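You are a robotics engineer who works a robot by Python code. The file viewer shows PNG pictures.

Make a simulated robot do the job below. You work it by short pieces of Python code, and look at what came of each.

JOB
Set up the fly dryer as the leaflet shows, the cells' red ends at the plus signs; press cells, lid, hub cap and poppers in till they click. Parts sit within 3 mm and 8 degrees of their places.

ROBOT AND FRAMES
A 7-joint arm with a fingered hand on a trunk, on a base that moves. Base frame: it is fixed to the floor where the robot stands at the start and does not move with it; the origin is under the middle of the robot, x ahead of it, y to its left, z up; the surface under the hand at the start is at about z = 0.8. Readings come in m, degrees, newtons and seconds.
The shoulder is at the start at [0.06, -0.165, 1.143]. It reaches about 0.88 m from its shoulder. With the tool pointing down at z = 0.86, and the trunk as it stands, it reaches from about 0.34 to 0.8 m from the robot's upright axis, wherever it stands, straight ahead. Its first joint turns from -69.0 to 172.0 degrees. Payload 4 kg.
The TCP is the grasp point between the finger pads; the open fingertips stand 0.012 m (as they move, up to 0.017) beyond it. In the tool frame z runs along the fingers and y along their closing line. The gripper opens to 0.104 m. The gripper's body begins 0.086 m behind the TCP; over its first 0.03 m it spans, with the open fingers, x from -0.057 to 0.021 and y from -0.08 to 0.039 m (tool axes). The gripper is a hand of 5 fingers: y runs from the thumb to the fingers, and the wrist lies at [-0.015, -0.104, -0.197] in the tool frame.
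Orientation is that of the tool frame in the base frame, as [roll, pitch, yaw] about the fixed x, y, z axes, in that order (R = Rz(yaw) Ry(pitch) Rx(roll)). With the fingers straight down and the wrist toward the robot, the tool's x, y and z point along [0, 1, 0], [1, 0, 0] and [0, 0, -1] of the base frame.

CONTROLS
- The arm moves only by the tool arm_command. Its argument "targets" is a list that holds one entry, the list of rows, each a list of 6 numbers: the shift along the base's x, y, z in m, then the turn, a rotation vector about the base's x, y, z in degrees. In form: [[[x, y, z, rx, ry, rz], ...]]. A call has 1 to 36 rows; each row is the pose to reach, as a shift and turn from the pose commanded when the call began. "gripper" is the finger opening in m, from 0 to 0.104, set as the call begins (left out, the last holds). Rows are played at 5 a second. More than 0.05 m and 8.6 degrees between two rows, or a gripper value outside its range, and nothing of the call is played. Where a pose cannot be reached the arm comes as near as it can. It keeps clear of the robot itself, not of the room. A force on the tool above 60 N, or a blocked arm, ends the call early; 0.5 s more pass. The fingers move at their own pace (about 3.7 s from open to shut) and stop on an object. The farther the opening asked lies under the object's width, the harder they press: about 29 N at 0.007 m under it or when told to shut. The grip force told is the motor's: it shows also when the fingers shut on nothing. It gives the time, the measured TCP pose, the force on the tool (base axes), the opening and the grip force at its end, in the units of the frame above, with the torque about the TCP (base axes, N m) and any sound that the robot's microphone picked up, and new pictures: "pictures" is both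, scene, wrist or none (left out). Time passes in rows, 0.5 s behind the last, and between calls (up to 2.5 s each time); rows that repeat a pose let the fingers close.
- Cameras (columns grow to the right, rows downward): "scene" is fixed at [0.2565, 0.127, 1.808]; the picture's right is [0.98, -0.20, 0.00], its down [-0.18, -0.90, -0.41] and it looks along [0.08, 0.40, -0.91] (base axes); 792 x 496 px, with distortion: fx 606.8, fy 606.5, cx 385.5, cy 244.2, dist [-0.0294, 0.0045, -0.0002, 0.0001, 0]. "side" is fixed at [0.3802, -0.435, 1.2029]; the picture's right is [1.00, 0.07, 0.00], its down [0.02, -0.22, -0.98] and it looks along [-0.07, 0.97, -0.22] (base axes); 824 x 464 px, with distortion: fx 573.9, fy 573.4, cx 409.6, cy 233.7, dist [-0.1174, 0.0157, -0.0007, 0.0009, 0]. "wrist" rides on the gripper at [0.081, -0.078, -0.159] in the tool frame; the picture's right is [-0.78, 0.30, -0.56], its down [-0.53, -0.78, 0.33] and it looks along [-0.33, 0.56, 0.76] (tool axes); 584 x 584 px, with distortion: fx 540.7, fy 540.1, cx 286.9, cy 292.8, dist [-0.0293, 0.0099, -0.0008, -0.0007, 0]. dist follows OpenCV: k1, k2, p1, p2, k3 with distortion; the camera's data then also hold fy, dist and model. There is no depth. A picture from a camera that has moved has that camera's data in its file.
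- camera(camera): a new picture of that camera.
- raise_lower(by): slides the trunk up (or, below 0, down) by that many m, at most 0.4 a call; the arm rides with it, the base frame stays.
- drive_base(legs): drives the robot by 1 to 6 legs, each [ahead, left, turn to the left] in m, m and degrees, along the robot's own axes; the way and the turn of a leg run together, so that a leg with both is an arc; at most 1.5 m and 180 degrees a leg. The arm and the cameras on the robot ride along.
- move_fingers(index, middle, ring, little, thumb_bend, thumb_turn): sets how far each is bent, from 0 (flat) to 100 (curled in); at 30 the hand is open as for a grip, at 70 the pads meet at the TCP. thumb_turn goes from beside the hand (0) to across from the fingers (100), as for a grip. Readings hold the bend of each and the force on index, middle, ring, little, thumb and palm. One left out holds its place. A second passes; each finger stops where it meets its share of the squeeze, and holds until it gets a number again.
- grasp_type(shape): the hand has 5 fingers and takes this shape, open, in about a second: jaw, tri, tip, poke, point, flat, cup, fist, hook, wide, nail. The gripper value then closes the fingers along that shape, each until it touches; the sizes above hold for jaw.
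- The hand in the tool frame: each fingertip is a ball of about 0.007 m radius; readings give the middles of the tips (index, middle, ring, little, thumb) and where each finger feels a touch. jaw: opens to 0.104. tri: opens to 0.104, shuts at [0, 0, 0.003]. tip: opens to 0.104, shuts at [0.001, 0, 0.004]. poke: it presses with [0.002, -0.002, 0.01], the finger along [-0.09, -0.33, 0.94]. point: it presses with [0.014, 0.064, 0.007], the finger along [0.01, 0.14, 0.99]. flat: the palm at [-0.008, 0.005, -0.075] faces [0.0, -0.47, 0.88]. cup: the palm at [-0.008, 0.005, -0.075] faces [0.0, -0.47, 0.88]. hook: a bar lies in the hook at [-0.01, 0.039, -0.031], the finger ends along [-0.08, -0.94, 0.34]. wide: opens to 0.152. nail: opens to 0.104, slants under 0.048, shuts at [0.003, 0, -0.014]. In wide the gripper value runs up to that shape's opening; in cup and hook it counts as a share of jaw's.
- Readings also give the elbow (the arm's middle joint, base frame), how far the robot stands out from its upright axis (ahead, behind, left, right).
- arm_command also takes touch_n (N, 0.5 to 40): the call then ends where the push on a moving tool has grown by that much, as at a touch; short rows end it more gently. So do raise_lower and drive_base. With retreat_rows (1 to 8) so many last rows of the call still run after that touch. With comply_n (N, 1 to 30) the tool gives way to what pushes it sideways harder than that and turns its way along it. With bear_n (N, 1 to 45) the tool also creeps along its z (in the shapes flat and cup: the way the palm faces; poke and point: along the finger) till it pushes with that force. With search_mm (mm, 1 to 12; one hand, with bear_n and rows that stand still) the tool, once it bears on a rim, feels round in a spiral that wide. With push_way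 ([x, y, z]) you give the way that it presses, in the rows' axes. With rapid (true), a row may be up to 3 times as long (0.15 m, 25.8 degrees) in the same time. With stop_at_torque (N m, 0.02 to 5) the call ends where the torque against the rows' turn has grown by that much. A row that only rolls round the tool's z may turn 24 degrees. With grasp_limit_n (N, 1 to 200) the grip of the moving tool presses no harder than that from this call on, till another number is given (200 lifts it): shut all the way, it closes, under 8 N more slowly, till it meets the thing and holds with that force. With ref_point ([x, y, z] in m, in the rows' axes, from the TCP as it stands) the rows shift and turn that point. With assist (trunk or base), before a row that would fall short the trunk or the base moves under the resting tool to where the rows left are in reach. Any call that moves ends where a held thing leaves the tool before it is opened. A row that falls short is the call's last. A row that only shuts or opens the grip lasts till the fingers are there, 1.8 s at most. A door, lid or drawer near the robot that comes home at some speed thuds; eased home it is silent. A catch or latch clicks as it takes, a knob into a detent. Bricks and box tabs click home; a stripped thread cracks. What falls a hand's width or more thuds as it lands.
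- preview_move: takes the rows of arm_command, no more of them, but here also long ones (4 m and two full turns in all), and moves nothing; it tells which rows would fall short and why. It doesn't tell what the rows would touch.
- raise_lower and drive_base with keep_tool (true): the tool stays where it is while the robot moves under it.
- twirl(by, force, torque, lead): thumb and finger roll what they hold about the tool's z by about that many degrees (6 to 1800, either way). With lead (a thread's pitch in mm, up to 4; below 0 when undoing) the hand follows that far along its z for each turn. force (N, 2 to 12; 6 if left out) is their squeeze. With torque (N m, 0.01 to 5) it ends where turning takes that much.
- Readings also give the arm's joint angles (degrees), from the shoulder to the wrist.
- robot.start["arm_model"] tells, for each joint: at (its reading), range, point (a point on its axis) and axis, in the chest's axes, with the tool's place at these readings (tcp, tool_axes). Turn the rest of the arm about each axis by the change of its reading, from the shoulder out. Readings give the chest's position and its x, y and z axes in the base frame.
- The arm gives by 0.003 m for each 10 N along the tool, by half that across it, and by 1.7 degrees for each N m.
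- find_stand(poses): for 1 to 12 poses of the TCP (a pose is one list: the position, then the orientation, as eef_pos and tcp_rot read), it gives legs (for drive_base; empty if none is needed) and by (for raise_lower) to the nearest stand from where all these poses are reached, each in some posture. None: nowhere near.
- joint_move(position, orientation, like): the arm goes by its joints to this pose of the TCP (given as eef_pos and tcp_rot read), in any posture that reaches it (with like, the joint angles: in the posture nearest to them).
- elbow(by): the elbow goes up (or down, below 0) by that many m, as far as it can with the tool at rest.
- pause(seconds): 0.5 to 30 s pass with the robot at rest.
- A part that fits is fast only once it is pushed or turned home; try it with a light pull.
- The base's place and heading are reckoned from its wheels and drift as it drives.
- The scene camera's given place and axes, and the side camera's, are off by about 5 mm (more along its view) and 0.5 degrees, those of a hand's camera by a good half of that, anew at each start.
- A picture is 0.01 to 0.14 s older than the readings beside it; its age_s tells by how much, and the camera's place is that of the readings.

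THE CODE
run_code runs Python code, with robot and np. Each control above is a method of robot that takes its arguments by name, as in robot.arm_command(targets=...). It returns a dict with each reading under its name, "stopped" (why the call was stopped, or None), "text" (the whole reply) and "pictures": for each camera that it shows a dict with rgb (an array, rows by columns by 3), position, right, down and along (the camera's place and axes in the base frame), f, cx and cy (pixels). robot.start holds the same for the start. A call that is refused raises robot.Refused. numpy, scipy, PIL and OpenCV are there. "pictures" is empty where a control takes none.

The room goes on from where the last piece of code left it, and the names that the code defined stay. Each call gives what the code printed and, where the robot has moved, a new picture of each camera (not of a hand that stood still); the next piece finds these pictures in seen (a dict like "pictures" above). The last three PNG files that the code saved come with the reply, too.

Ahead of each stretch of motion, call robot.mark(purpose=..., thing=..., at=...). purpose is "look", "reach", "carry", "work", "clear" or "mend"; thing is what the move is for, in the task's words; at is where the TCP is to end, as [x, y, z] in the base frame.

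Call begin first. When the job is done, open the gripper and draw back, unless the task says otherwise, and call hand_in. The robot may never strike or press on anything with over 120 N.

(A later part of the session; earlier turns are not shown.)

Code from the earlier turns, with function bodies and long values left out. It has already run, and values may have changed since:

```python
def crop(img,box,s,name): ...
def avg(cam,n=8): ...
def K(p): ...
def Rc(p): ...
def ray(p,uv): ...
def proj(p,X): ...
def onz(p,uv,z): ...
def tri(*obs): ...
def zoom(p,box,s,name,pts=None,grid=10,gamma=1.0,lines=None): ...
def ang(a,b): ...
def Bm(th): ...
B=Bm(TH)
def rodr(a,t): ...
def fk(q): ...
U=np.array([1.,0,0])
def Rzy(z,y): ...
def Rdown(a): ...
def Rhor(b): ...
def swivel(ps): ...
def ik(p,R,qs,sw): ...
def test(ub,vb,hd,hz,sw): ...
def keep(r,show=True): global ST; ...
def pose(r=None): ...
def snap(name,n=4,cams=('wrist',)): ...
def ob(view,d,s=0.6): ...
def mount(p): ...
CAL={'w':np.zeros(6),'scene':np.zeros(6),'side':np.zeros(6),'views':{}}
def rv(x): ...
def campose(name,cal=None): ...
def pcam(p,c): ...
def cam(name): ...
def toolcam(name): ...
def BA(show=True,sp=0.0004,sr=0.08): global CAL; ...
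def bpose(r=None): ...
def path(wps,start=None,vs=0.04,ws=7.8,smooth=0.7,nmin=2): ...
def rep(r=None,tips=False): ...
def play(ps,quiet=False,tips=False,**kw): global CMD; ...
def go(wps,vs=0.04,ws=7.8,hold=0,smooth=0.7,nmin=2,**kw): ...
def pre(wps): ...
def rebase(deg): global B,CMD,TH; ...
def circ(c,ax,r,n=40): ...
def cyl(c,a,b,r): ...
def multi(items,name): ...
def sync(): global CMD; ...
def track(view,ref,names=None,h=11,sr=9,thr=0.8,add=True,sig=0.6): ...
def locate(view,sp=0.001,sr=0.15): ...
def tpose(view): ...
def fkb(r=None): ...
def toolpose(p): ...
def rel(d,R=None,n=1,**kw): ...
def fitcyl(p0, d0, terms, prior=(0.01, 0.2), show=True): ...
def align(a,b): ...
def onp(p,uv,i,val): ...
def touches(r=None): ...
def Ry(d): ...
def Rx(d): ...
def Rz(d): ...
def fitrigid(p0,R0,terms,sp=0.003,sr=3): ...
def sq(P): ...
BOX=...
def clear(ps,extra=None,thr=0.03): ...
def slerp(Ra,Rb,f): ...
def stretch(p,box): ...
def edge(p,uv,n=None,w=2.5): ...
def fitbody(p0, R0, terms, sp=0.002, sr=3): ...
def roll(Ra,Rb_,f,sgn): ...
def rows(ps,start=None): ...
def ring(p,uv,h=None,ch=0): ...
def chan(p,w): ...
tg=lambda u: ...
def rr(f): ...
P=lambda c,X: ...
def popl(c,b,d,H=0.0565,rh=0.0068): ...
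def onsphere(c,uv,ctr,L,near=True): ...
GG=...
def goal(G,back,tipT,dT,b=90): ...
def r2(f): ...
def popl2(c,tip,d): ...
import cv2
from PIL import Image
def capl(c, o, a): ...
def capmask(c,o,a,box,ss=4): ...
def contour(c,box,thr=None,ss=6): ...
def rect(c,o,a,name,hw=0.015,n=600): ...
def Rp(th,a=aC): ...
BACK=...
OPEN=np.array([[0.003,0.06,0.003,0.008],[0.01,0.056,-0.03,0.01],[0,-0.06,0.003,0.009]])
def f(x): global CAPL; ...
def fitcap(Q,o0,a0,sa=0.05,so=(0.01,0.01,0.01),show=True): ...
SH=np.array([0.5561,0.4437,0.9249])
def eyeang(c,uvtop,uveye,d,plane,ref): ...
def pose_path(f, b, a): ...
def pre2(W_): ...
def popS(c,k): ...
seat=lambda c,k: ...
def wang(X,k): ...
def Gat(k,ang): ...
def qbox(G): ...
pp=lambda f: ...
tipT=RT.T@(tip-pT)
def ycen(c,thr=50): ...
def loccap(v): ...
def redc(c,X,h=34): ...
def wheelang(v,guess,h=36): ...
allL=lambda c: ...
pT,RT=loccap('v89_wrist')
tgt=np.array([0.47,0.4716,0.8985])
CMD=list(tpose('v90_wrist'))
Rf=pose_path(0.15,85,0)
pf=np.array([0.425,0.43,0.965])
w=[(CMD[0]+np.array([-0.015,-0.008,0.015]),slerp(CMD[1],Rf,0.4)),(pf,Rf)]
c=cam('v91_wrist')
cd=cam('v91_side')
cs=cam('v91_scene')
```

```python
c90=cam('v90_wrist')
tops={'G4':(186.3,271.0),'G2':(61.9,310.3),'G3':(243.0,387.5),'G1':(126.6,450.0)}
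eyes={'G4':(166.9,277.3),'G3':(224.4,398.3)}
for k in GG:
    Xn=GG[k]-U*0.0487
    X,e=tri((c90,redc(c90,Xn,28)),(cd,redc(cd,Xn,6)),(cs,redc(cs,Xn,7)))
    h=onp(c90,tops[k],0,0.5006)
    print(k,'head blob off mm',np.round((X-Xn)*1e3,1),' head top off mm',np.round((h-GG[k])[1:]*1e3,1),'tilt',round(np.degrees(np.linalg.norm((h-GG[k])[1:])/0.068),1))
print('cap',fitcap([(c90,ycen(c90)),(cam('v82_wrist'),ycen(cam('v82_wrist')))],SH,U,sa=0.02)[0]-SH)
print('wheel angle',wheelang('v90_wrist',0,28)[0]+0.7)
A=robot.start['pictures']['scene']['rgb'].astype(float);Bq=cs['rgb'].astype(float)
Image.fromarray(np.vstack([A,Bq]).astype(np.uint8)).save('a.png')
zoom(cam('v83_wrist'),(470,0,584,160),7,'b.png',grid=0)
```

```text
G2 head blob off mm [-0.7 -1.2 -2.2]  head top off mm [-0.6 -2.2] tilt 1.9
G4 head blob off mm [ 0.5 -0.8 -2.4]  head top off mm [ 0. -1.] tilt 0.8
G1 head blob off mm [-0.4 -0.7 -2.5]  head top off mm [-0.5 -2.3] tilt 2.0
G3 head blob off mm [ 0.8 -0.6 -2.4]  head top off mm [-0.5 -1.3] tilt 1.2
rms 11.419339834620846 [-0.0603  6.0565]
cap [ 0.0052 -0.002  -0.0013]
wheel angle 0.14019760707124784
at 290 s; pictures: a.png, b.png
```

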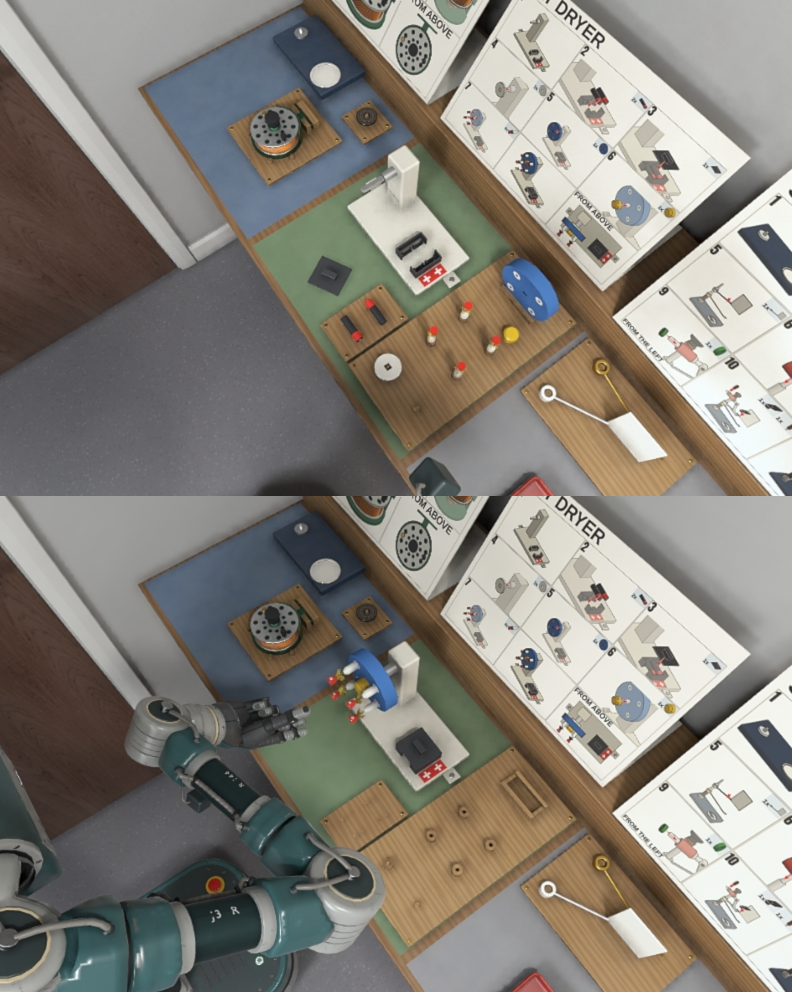

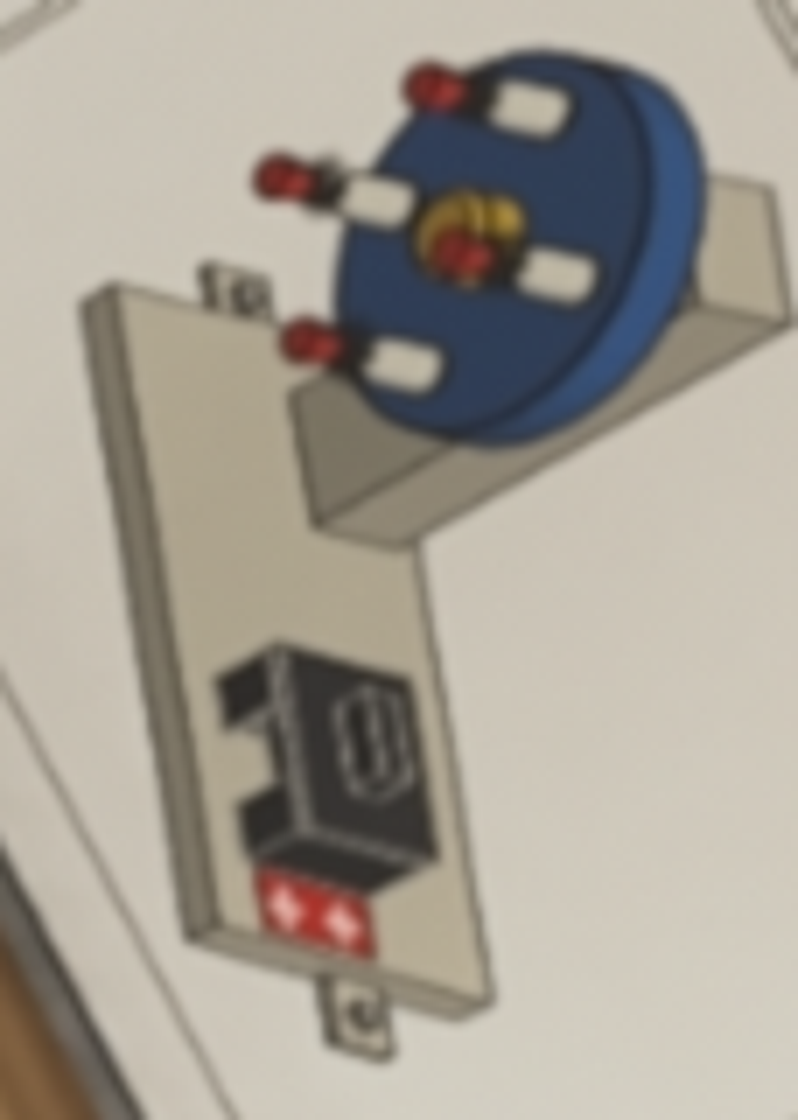

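```python
def ycont(c,h,ss=6):
    q=P(c,SH-U*0.009).astype(int);I=c['rgb'].astype(np.float32)[q[1]-h:q[1]+h,q[0]-h:q[0]+h]
    Y=cv2.resize(np.minimum(I[...,0],I[...,1]*1.15)-I[...,2],None,fx=ss,fy=ss,interpolation=cv2.INTER_CUBIC)
    m=cv2.morphologyEx((Y>25).astype(np.uint8),cv2.MORPH_OPEN,cv2.getStructuringElement(cv2.MORPH_ELLIPSE,(h*2+1,h*2+1)))
    n,l=cv2.connectedComponents(m);m=(l==l[h*ss,h*ss]).astype(np.uint8)
    k=max(cv2.findContours(m,cv2.RETR_EXTERNAL,cv2.CHAIN_APPROX_NONE)[0],key=len)[:,0,:]
    return ((k+0.5)/ss-0.5+q-h)[::max(1,len(k)//60)]
track('v91_wrist','v48_wrist',names=['plus1','plus2'],h=7)
try: locate('v91_wrist')
except Exception: CAL['views']['v91_wrist']=np.zeros(6)
c91=cam('v91_wrist')
o,a=fitcap([(c90,ycont(c90,45)),(c91,ycont(c91,34)),(cd,ycont(cd,9))],SH,U,sa=0.03)
print('cap off mm',np.round((o-SH)*1e3,1),'tilt',np.degrees(np.arccos(a@U)))
zoom(c91,(195,340,295,435),10,'a.png',lines=capl(c91,SH,U),grid=0,gamma=0.8)
```

```text
plus2 [ 0.8 -0.1] 0.89; 
v91_wrist true-read [ 0.   -0.28  0.11 -0.02 -0.01 -0.02] n 1 rms 0.08
rms 1.0914604124488505 [-0.5574 -0.63    1.3504]
cap off mm [-3.  -0.6  1. ] tilt 3.0829671255009097
at 290 s; pictures: a.png
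```

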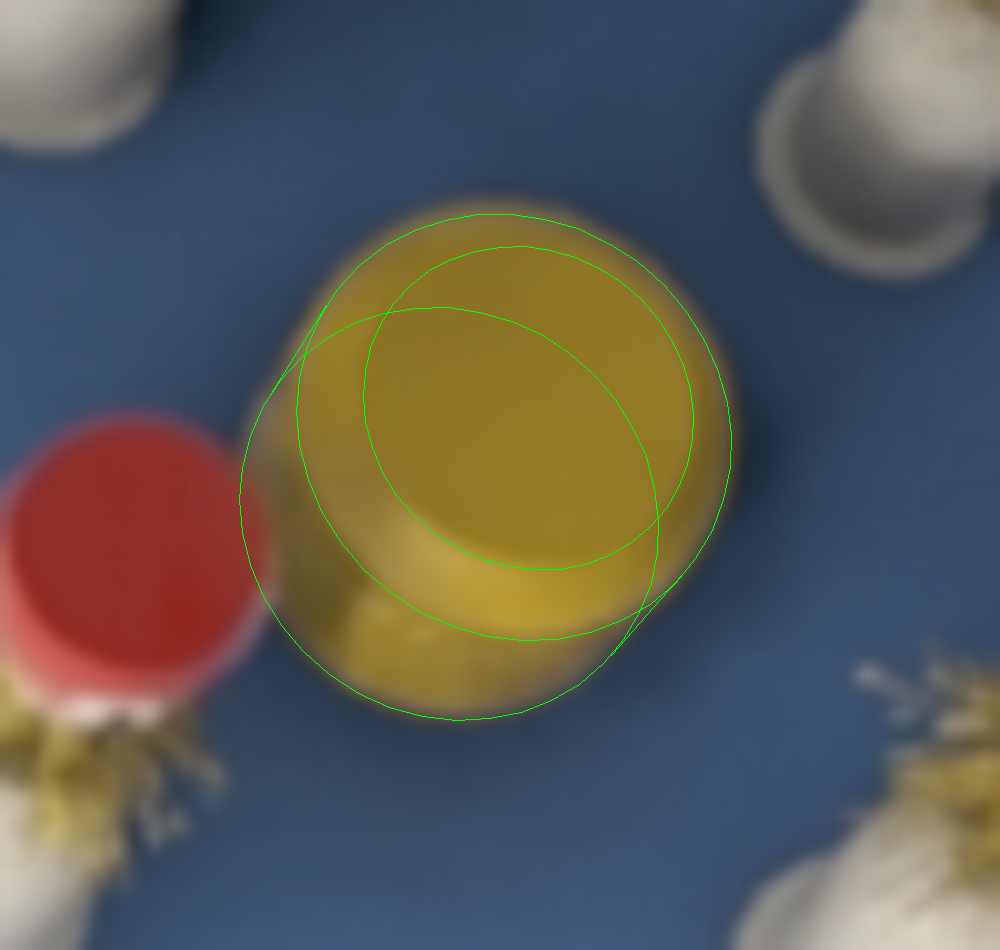

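```python
from PIL import Image
import inspect
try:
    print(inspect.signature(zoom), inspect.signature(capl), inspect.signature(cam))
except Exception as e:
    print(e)
r1=robot.camera(camera='side'); r2=robot.camera(camera='scene')
s=r1['pictures']['side']['rgb']; sc=r2['pictures']['scene']['rgb']
a=cam('v42_side')
print(type(a), list(a.keys()) if isinstance(a,dict) else None)
Image.fromarray(np.asarray(s).astype(np.uint8)).resize((1648,928),Image.LANCZOS).save('final_side.png')
Image.fromarray(np.asarray(sc).astype(np.uint8)).resize((1584,992),Image.LANCZOS).save('final_scene.png')
print(r1['text'][:600])
```

```text
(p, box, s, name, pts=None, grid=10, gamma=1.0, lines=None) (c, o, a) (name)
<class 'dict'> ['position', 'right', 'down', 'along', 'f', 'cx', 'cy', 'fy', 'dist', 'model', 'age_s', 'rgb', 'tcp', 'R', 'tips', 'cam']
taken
at 290 s; pictures: final_side.png, final_scene.png
```

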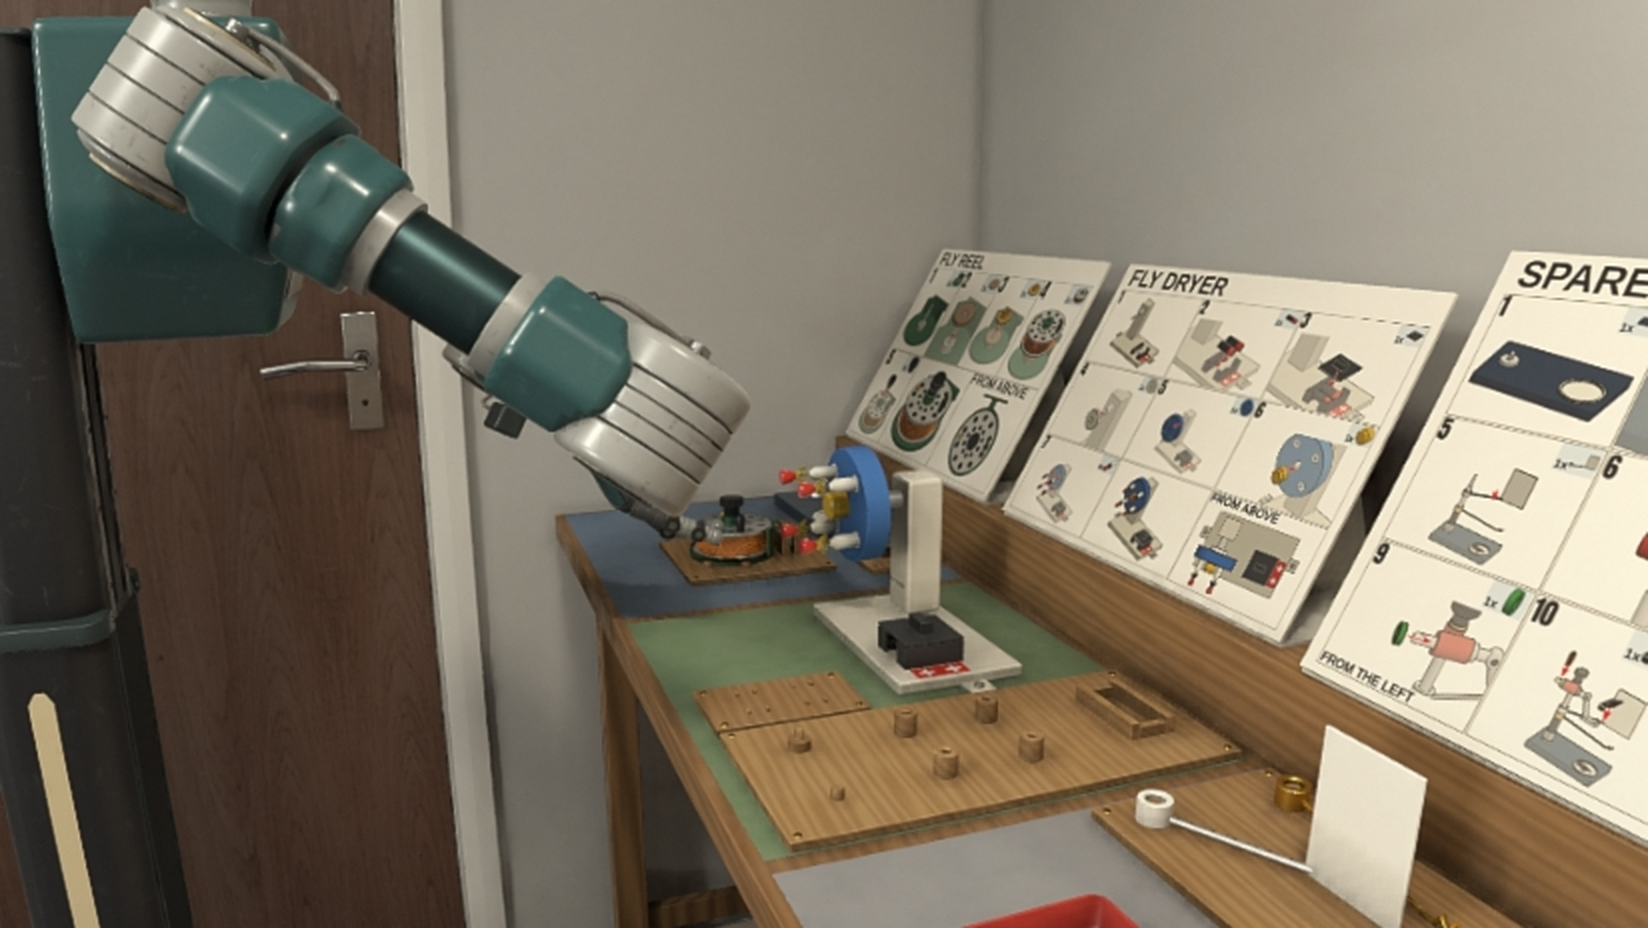

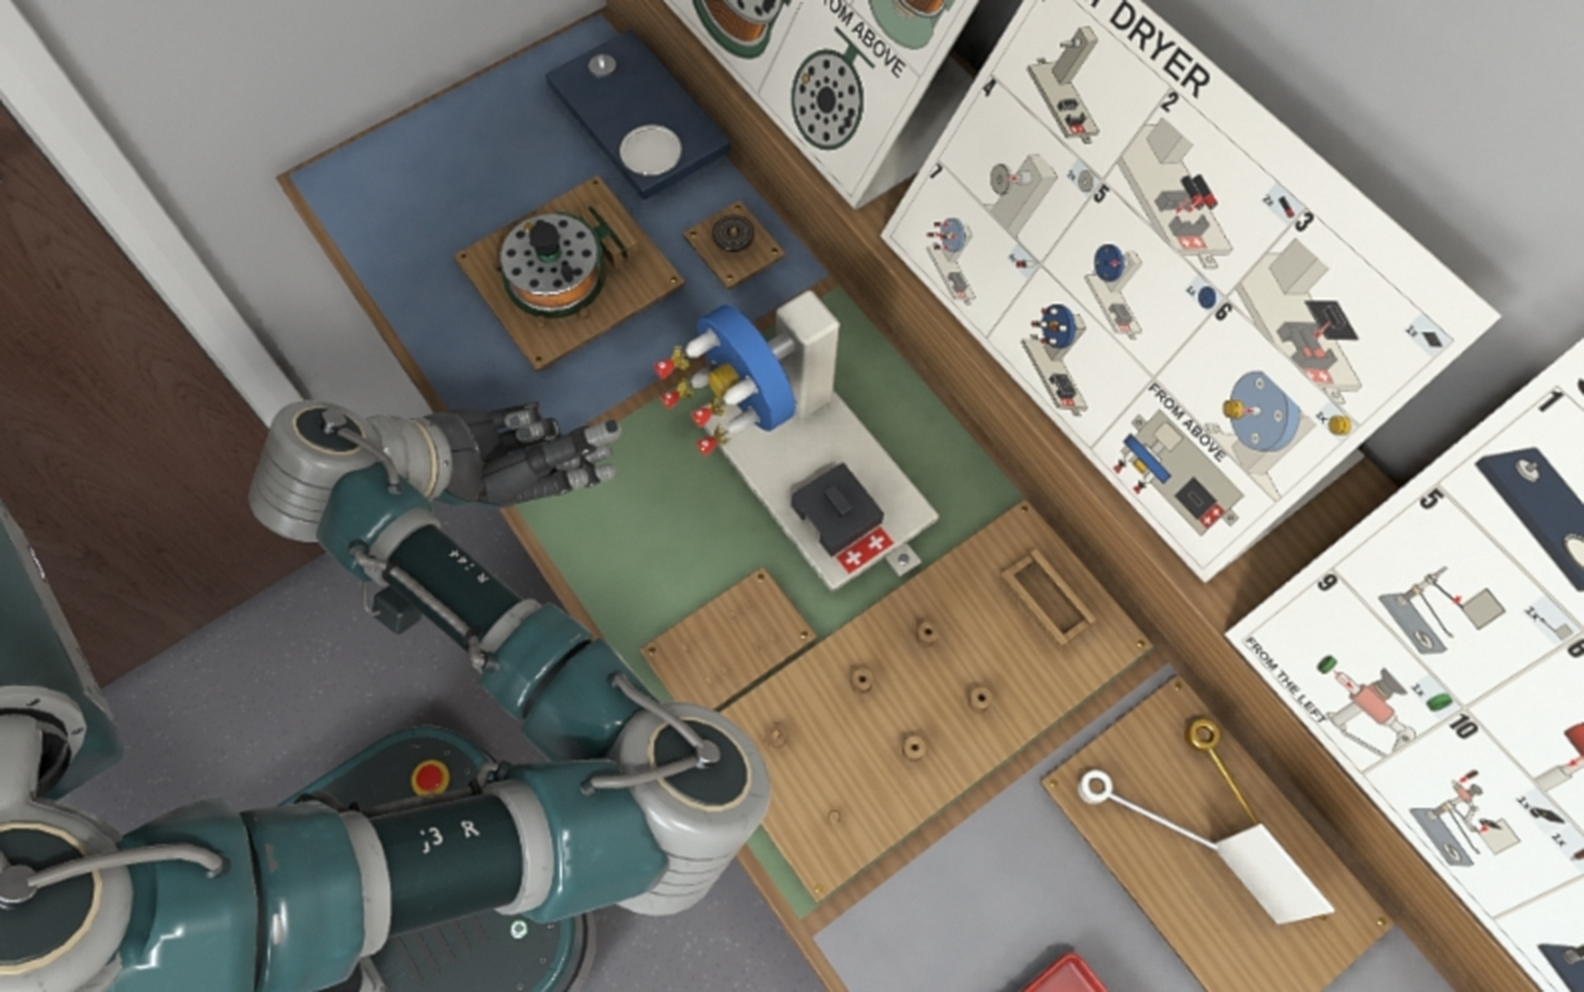

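```python
box=(385,215,480,290)
A=Image.fromarray(np.asarray(a['rgb']).astype(np.uint8)).crop(box).resize((950,750),Image.BICUBIC)
B=Image.fromarray(np.asarray(s).astype(np.uint8)).crop(box).resize((950,750),Image.BICUBIC)
W_=Image.new('RGB',(950,1500)); W_.paste(A,(0,0)); W_.paste(B,(0,750)); W_.save('cap_cmp.png')
for nm,im in (('first',np.asarray(a['rgb']).astype(float)),('now',np.asarray(s).astype(float))):
    y=(im[249:256,405:452,0]-im[249:256,405:452,2]).mean(0)
    print(nm,np.round(y).astype(int).tolist())
```

```text
first [-2, -2, -2, 0, 4, 20, 48, 78, 102, 119, 131, 132, 126, 120, 117, 114, 111, 105, 85, 43, -7, -38, -50, -52, -54, -56, -58, -62, -68, -73, -76, -77, -76, -76, -76, -76, -76, -75, -71, -55, -27, -1, 12, 15, 15, 14, 14]
now [-2, -2, -2, -1, 5, 22, 51, 81, 96, 96, 88, 79, 73, 70, 68, 66, 65, 61, 46, 15, -20, -41, -47, -50, -51, -53, -55, -61, -68, -74, -77, -78, -78, -77, -77, -77, -78, -76, -70, -51, -22, 2, 13, 15, 16, 14, 14]
at 290 s; pictures: cap_cmp.png
```

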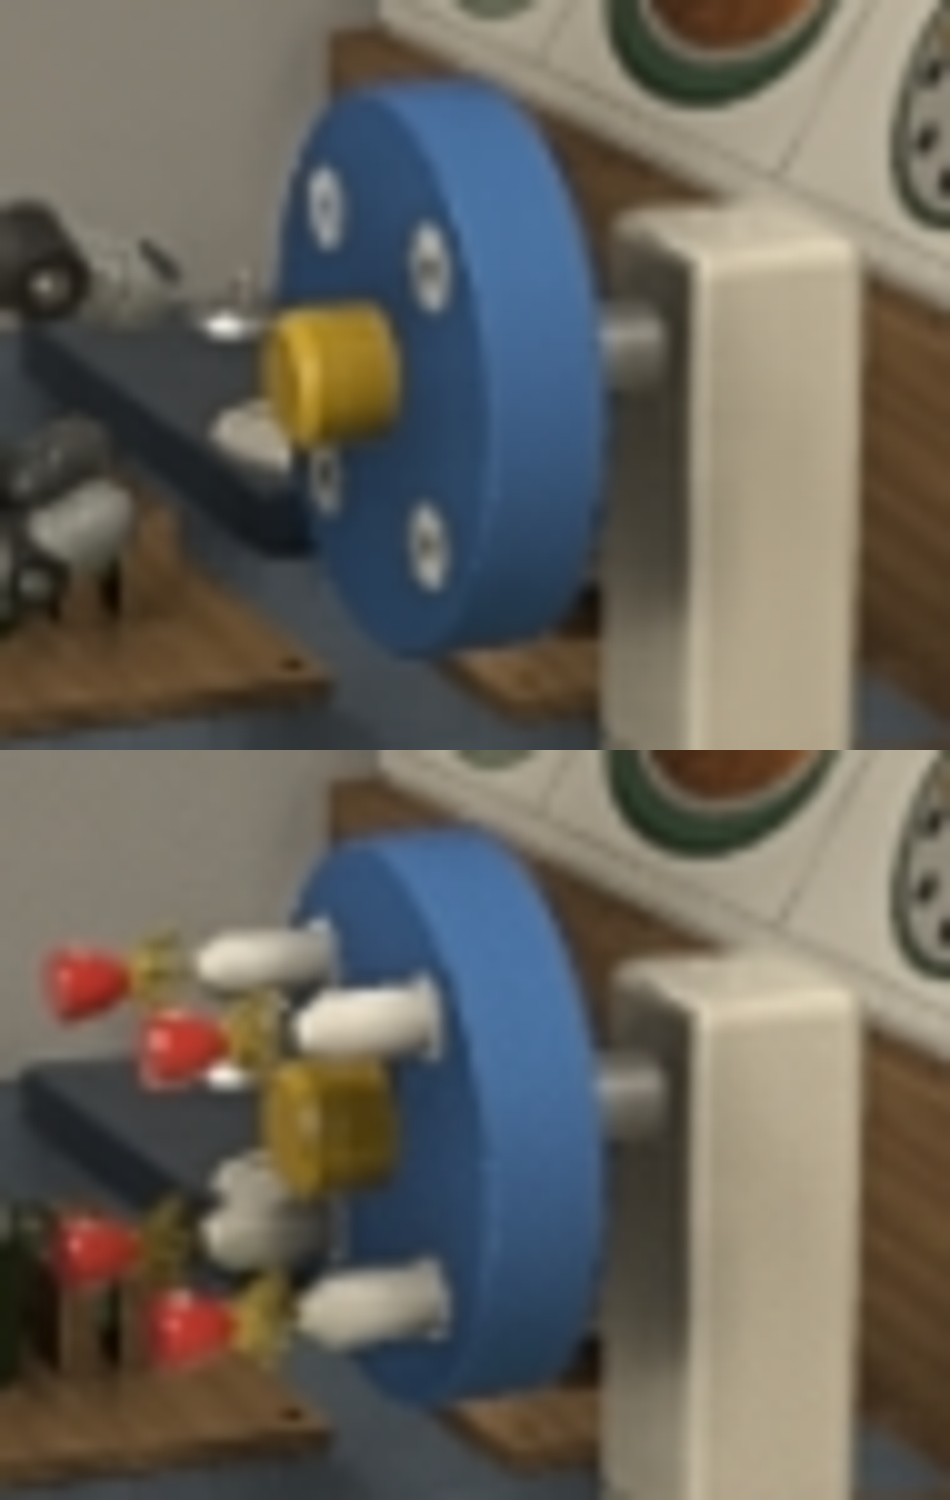

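Request:
hand_in()

```text
Handed in.
```

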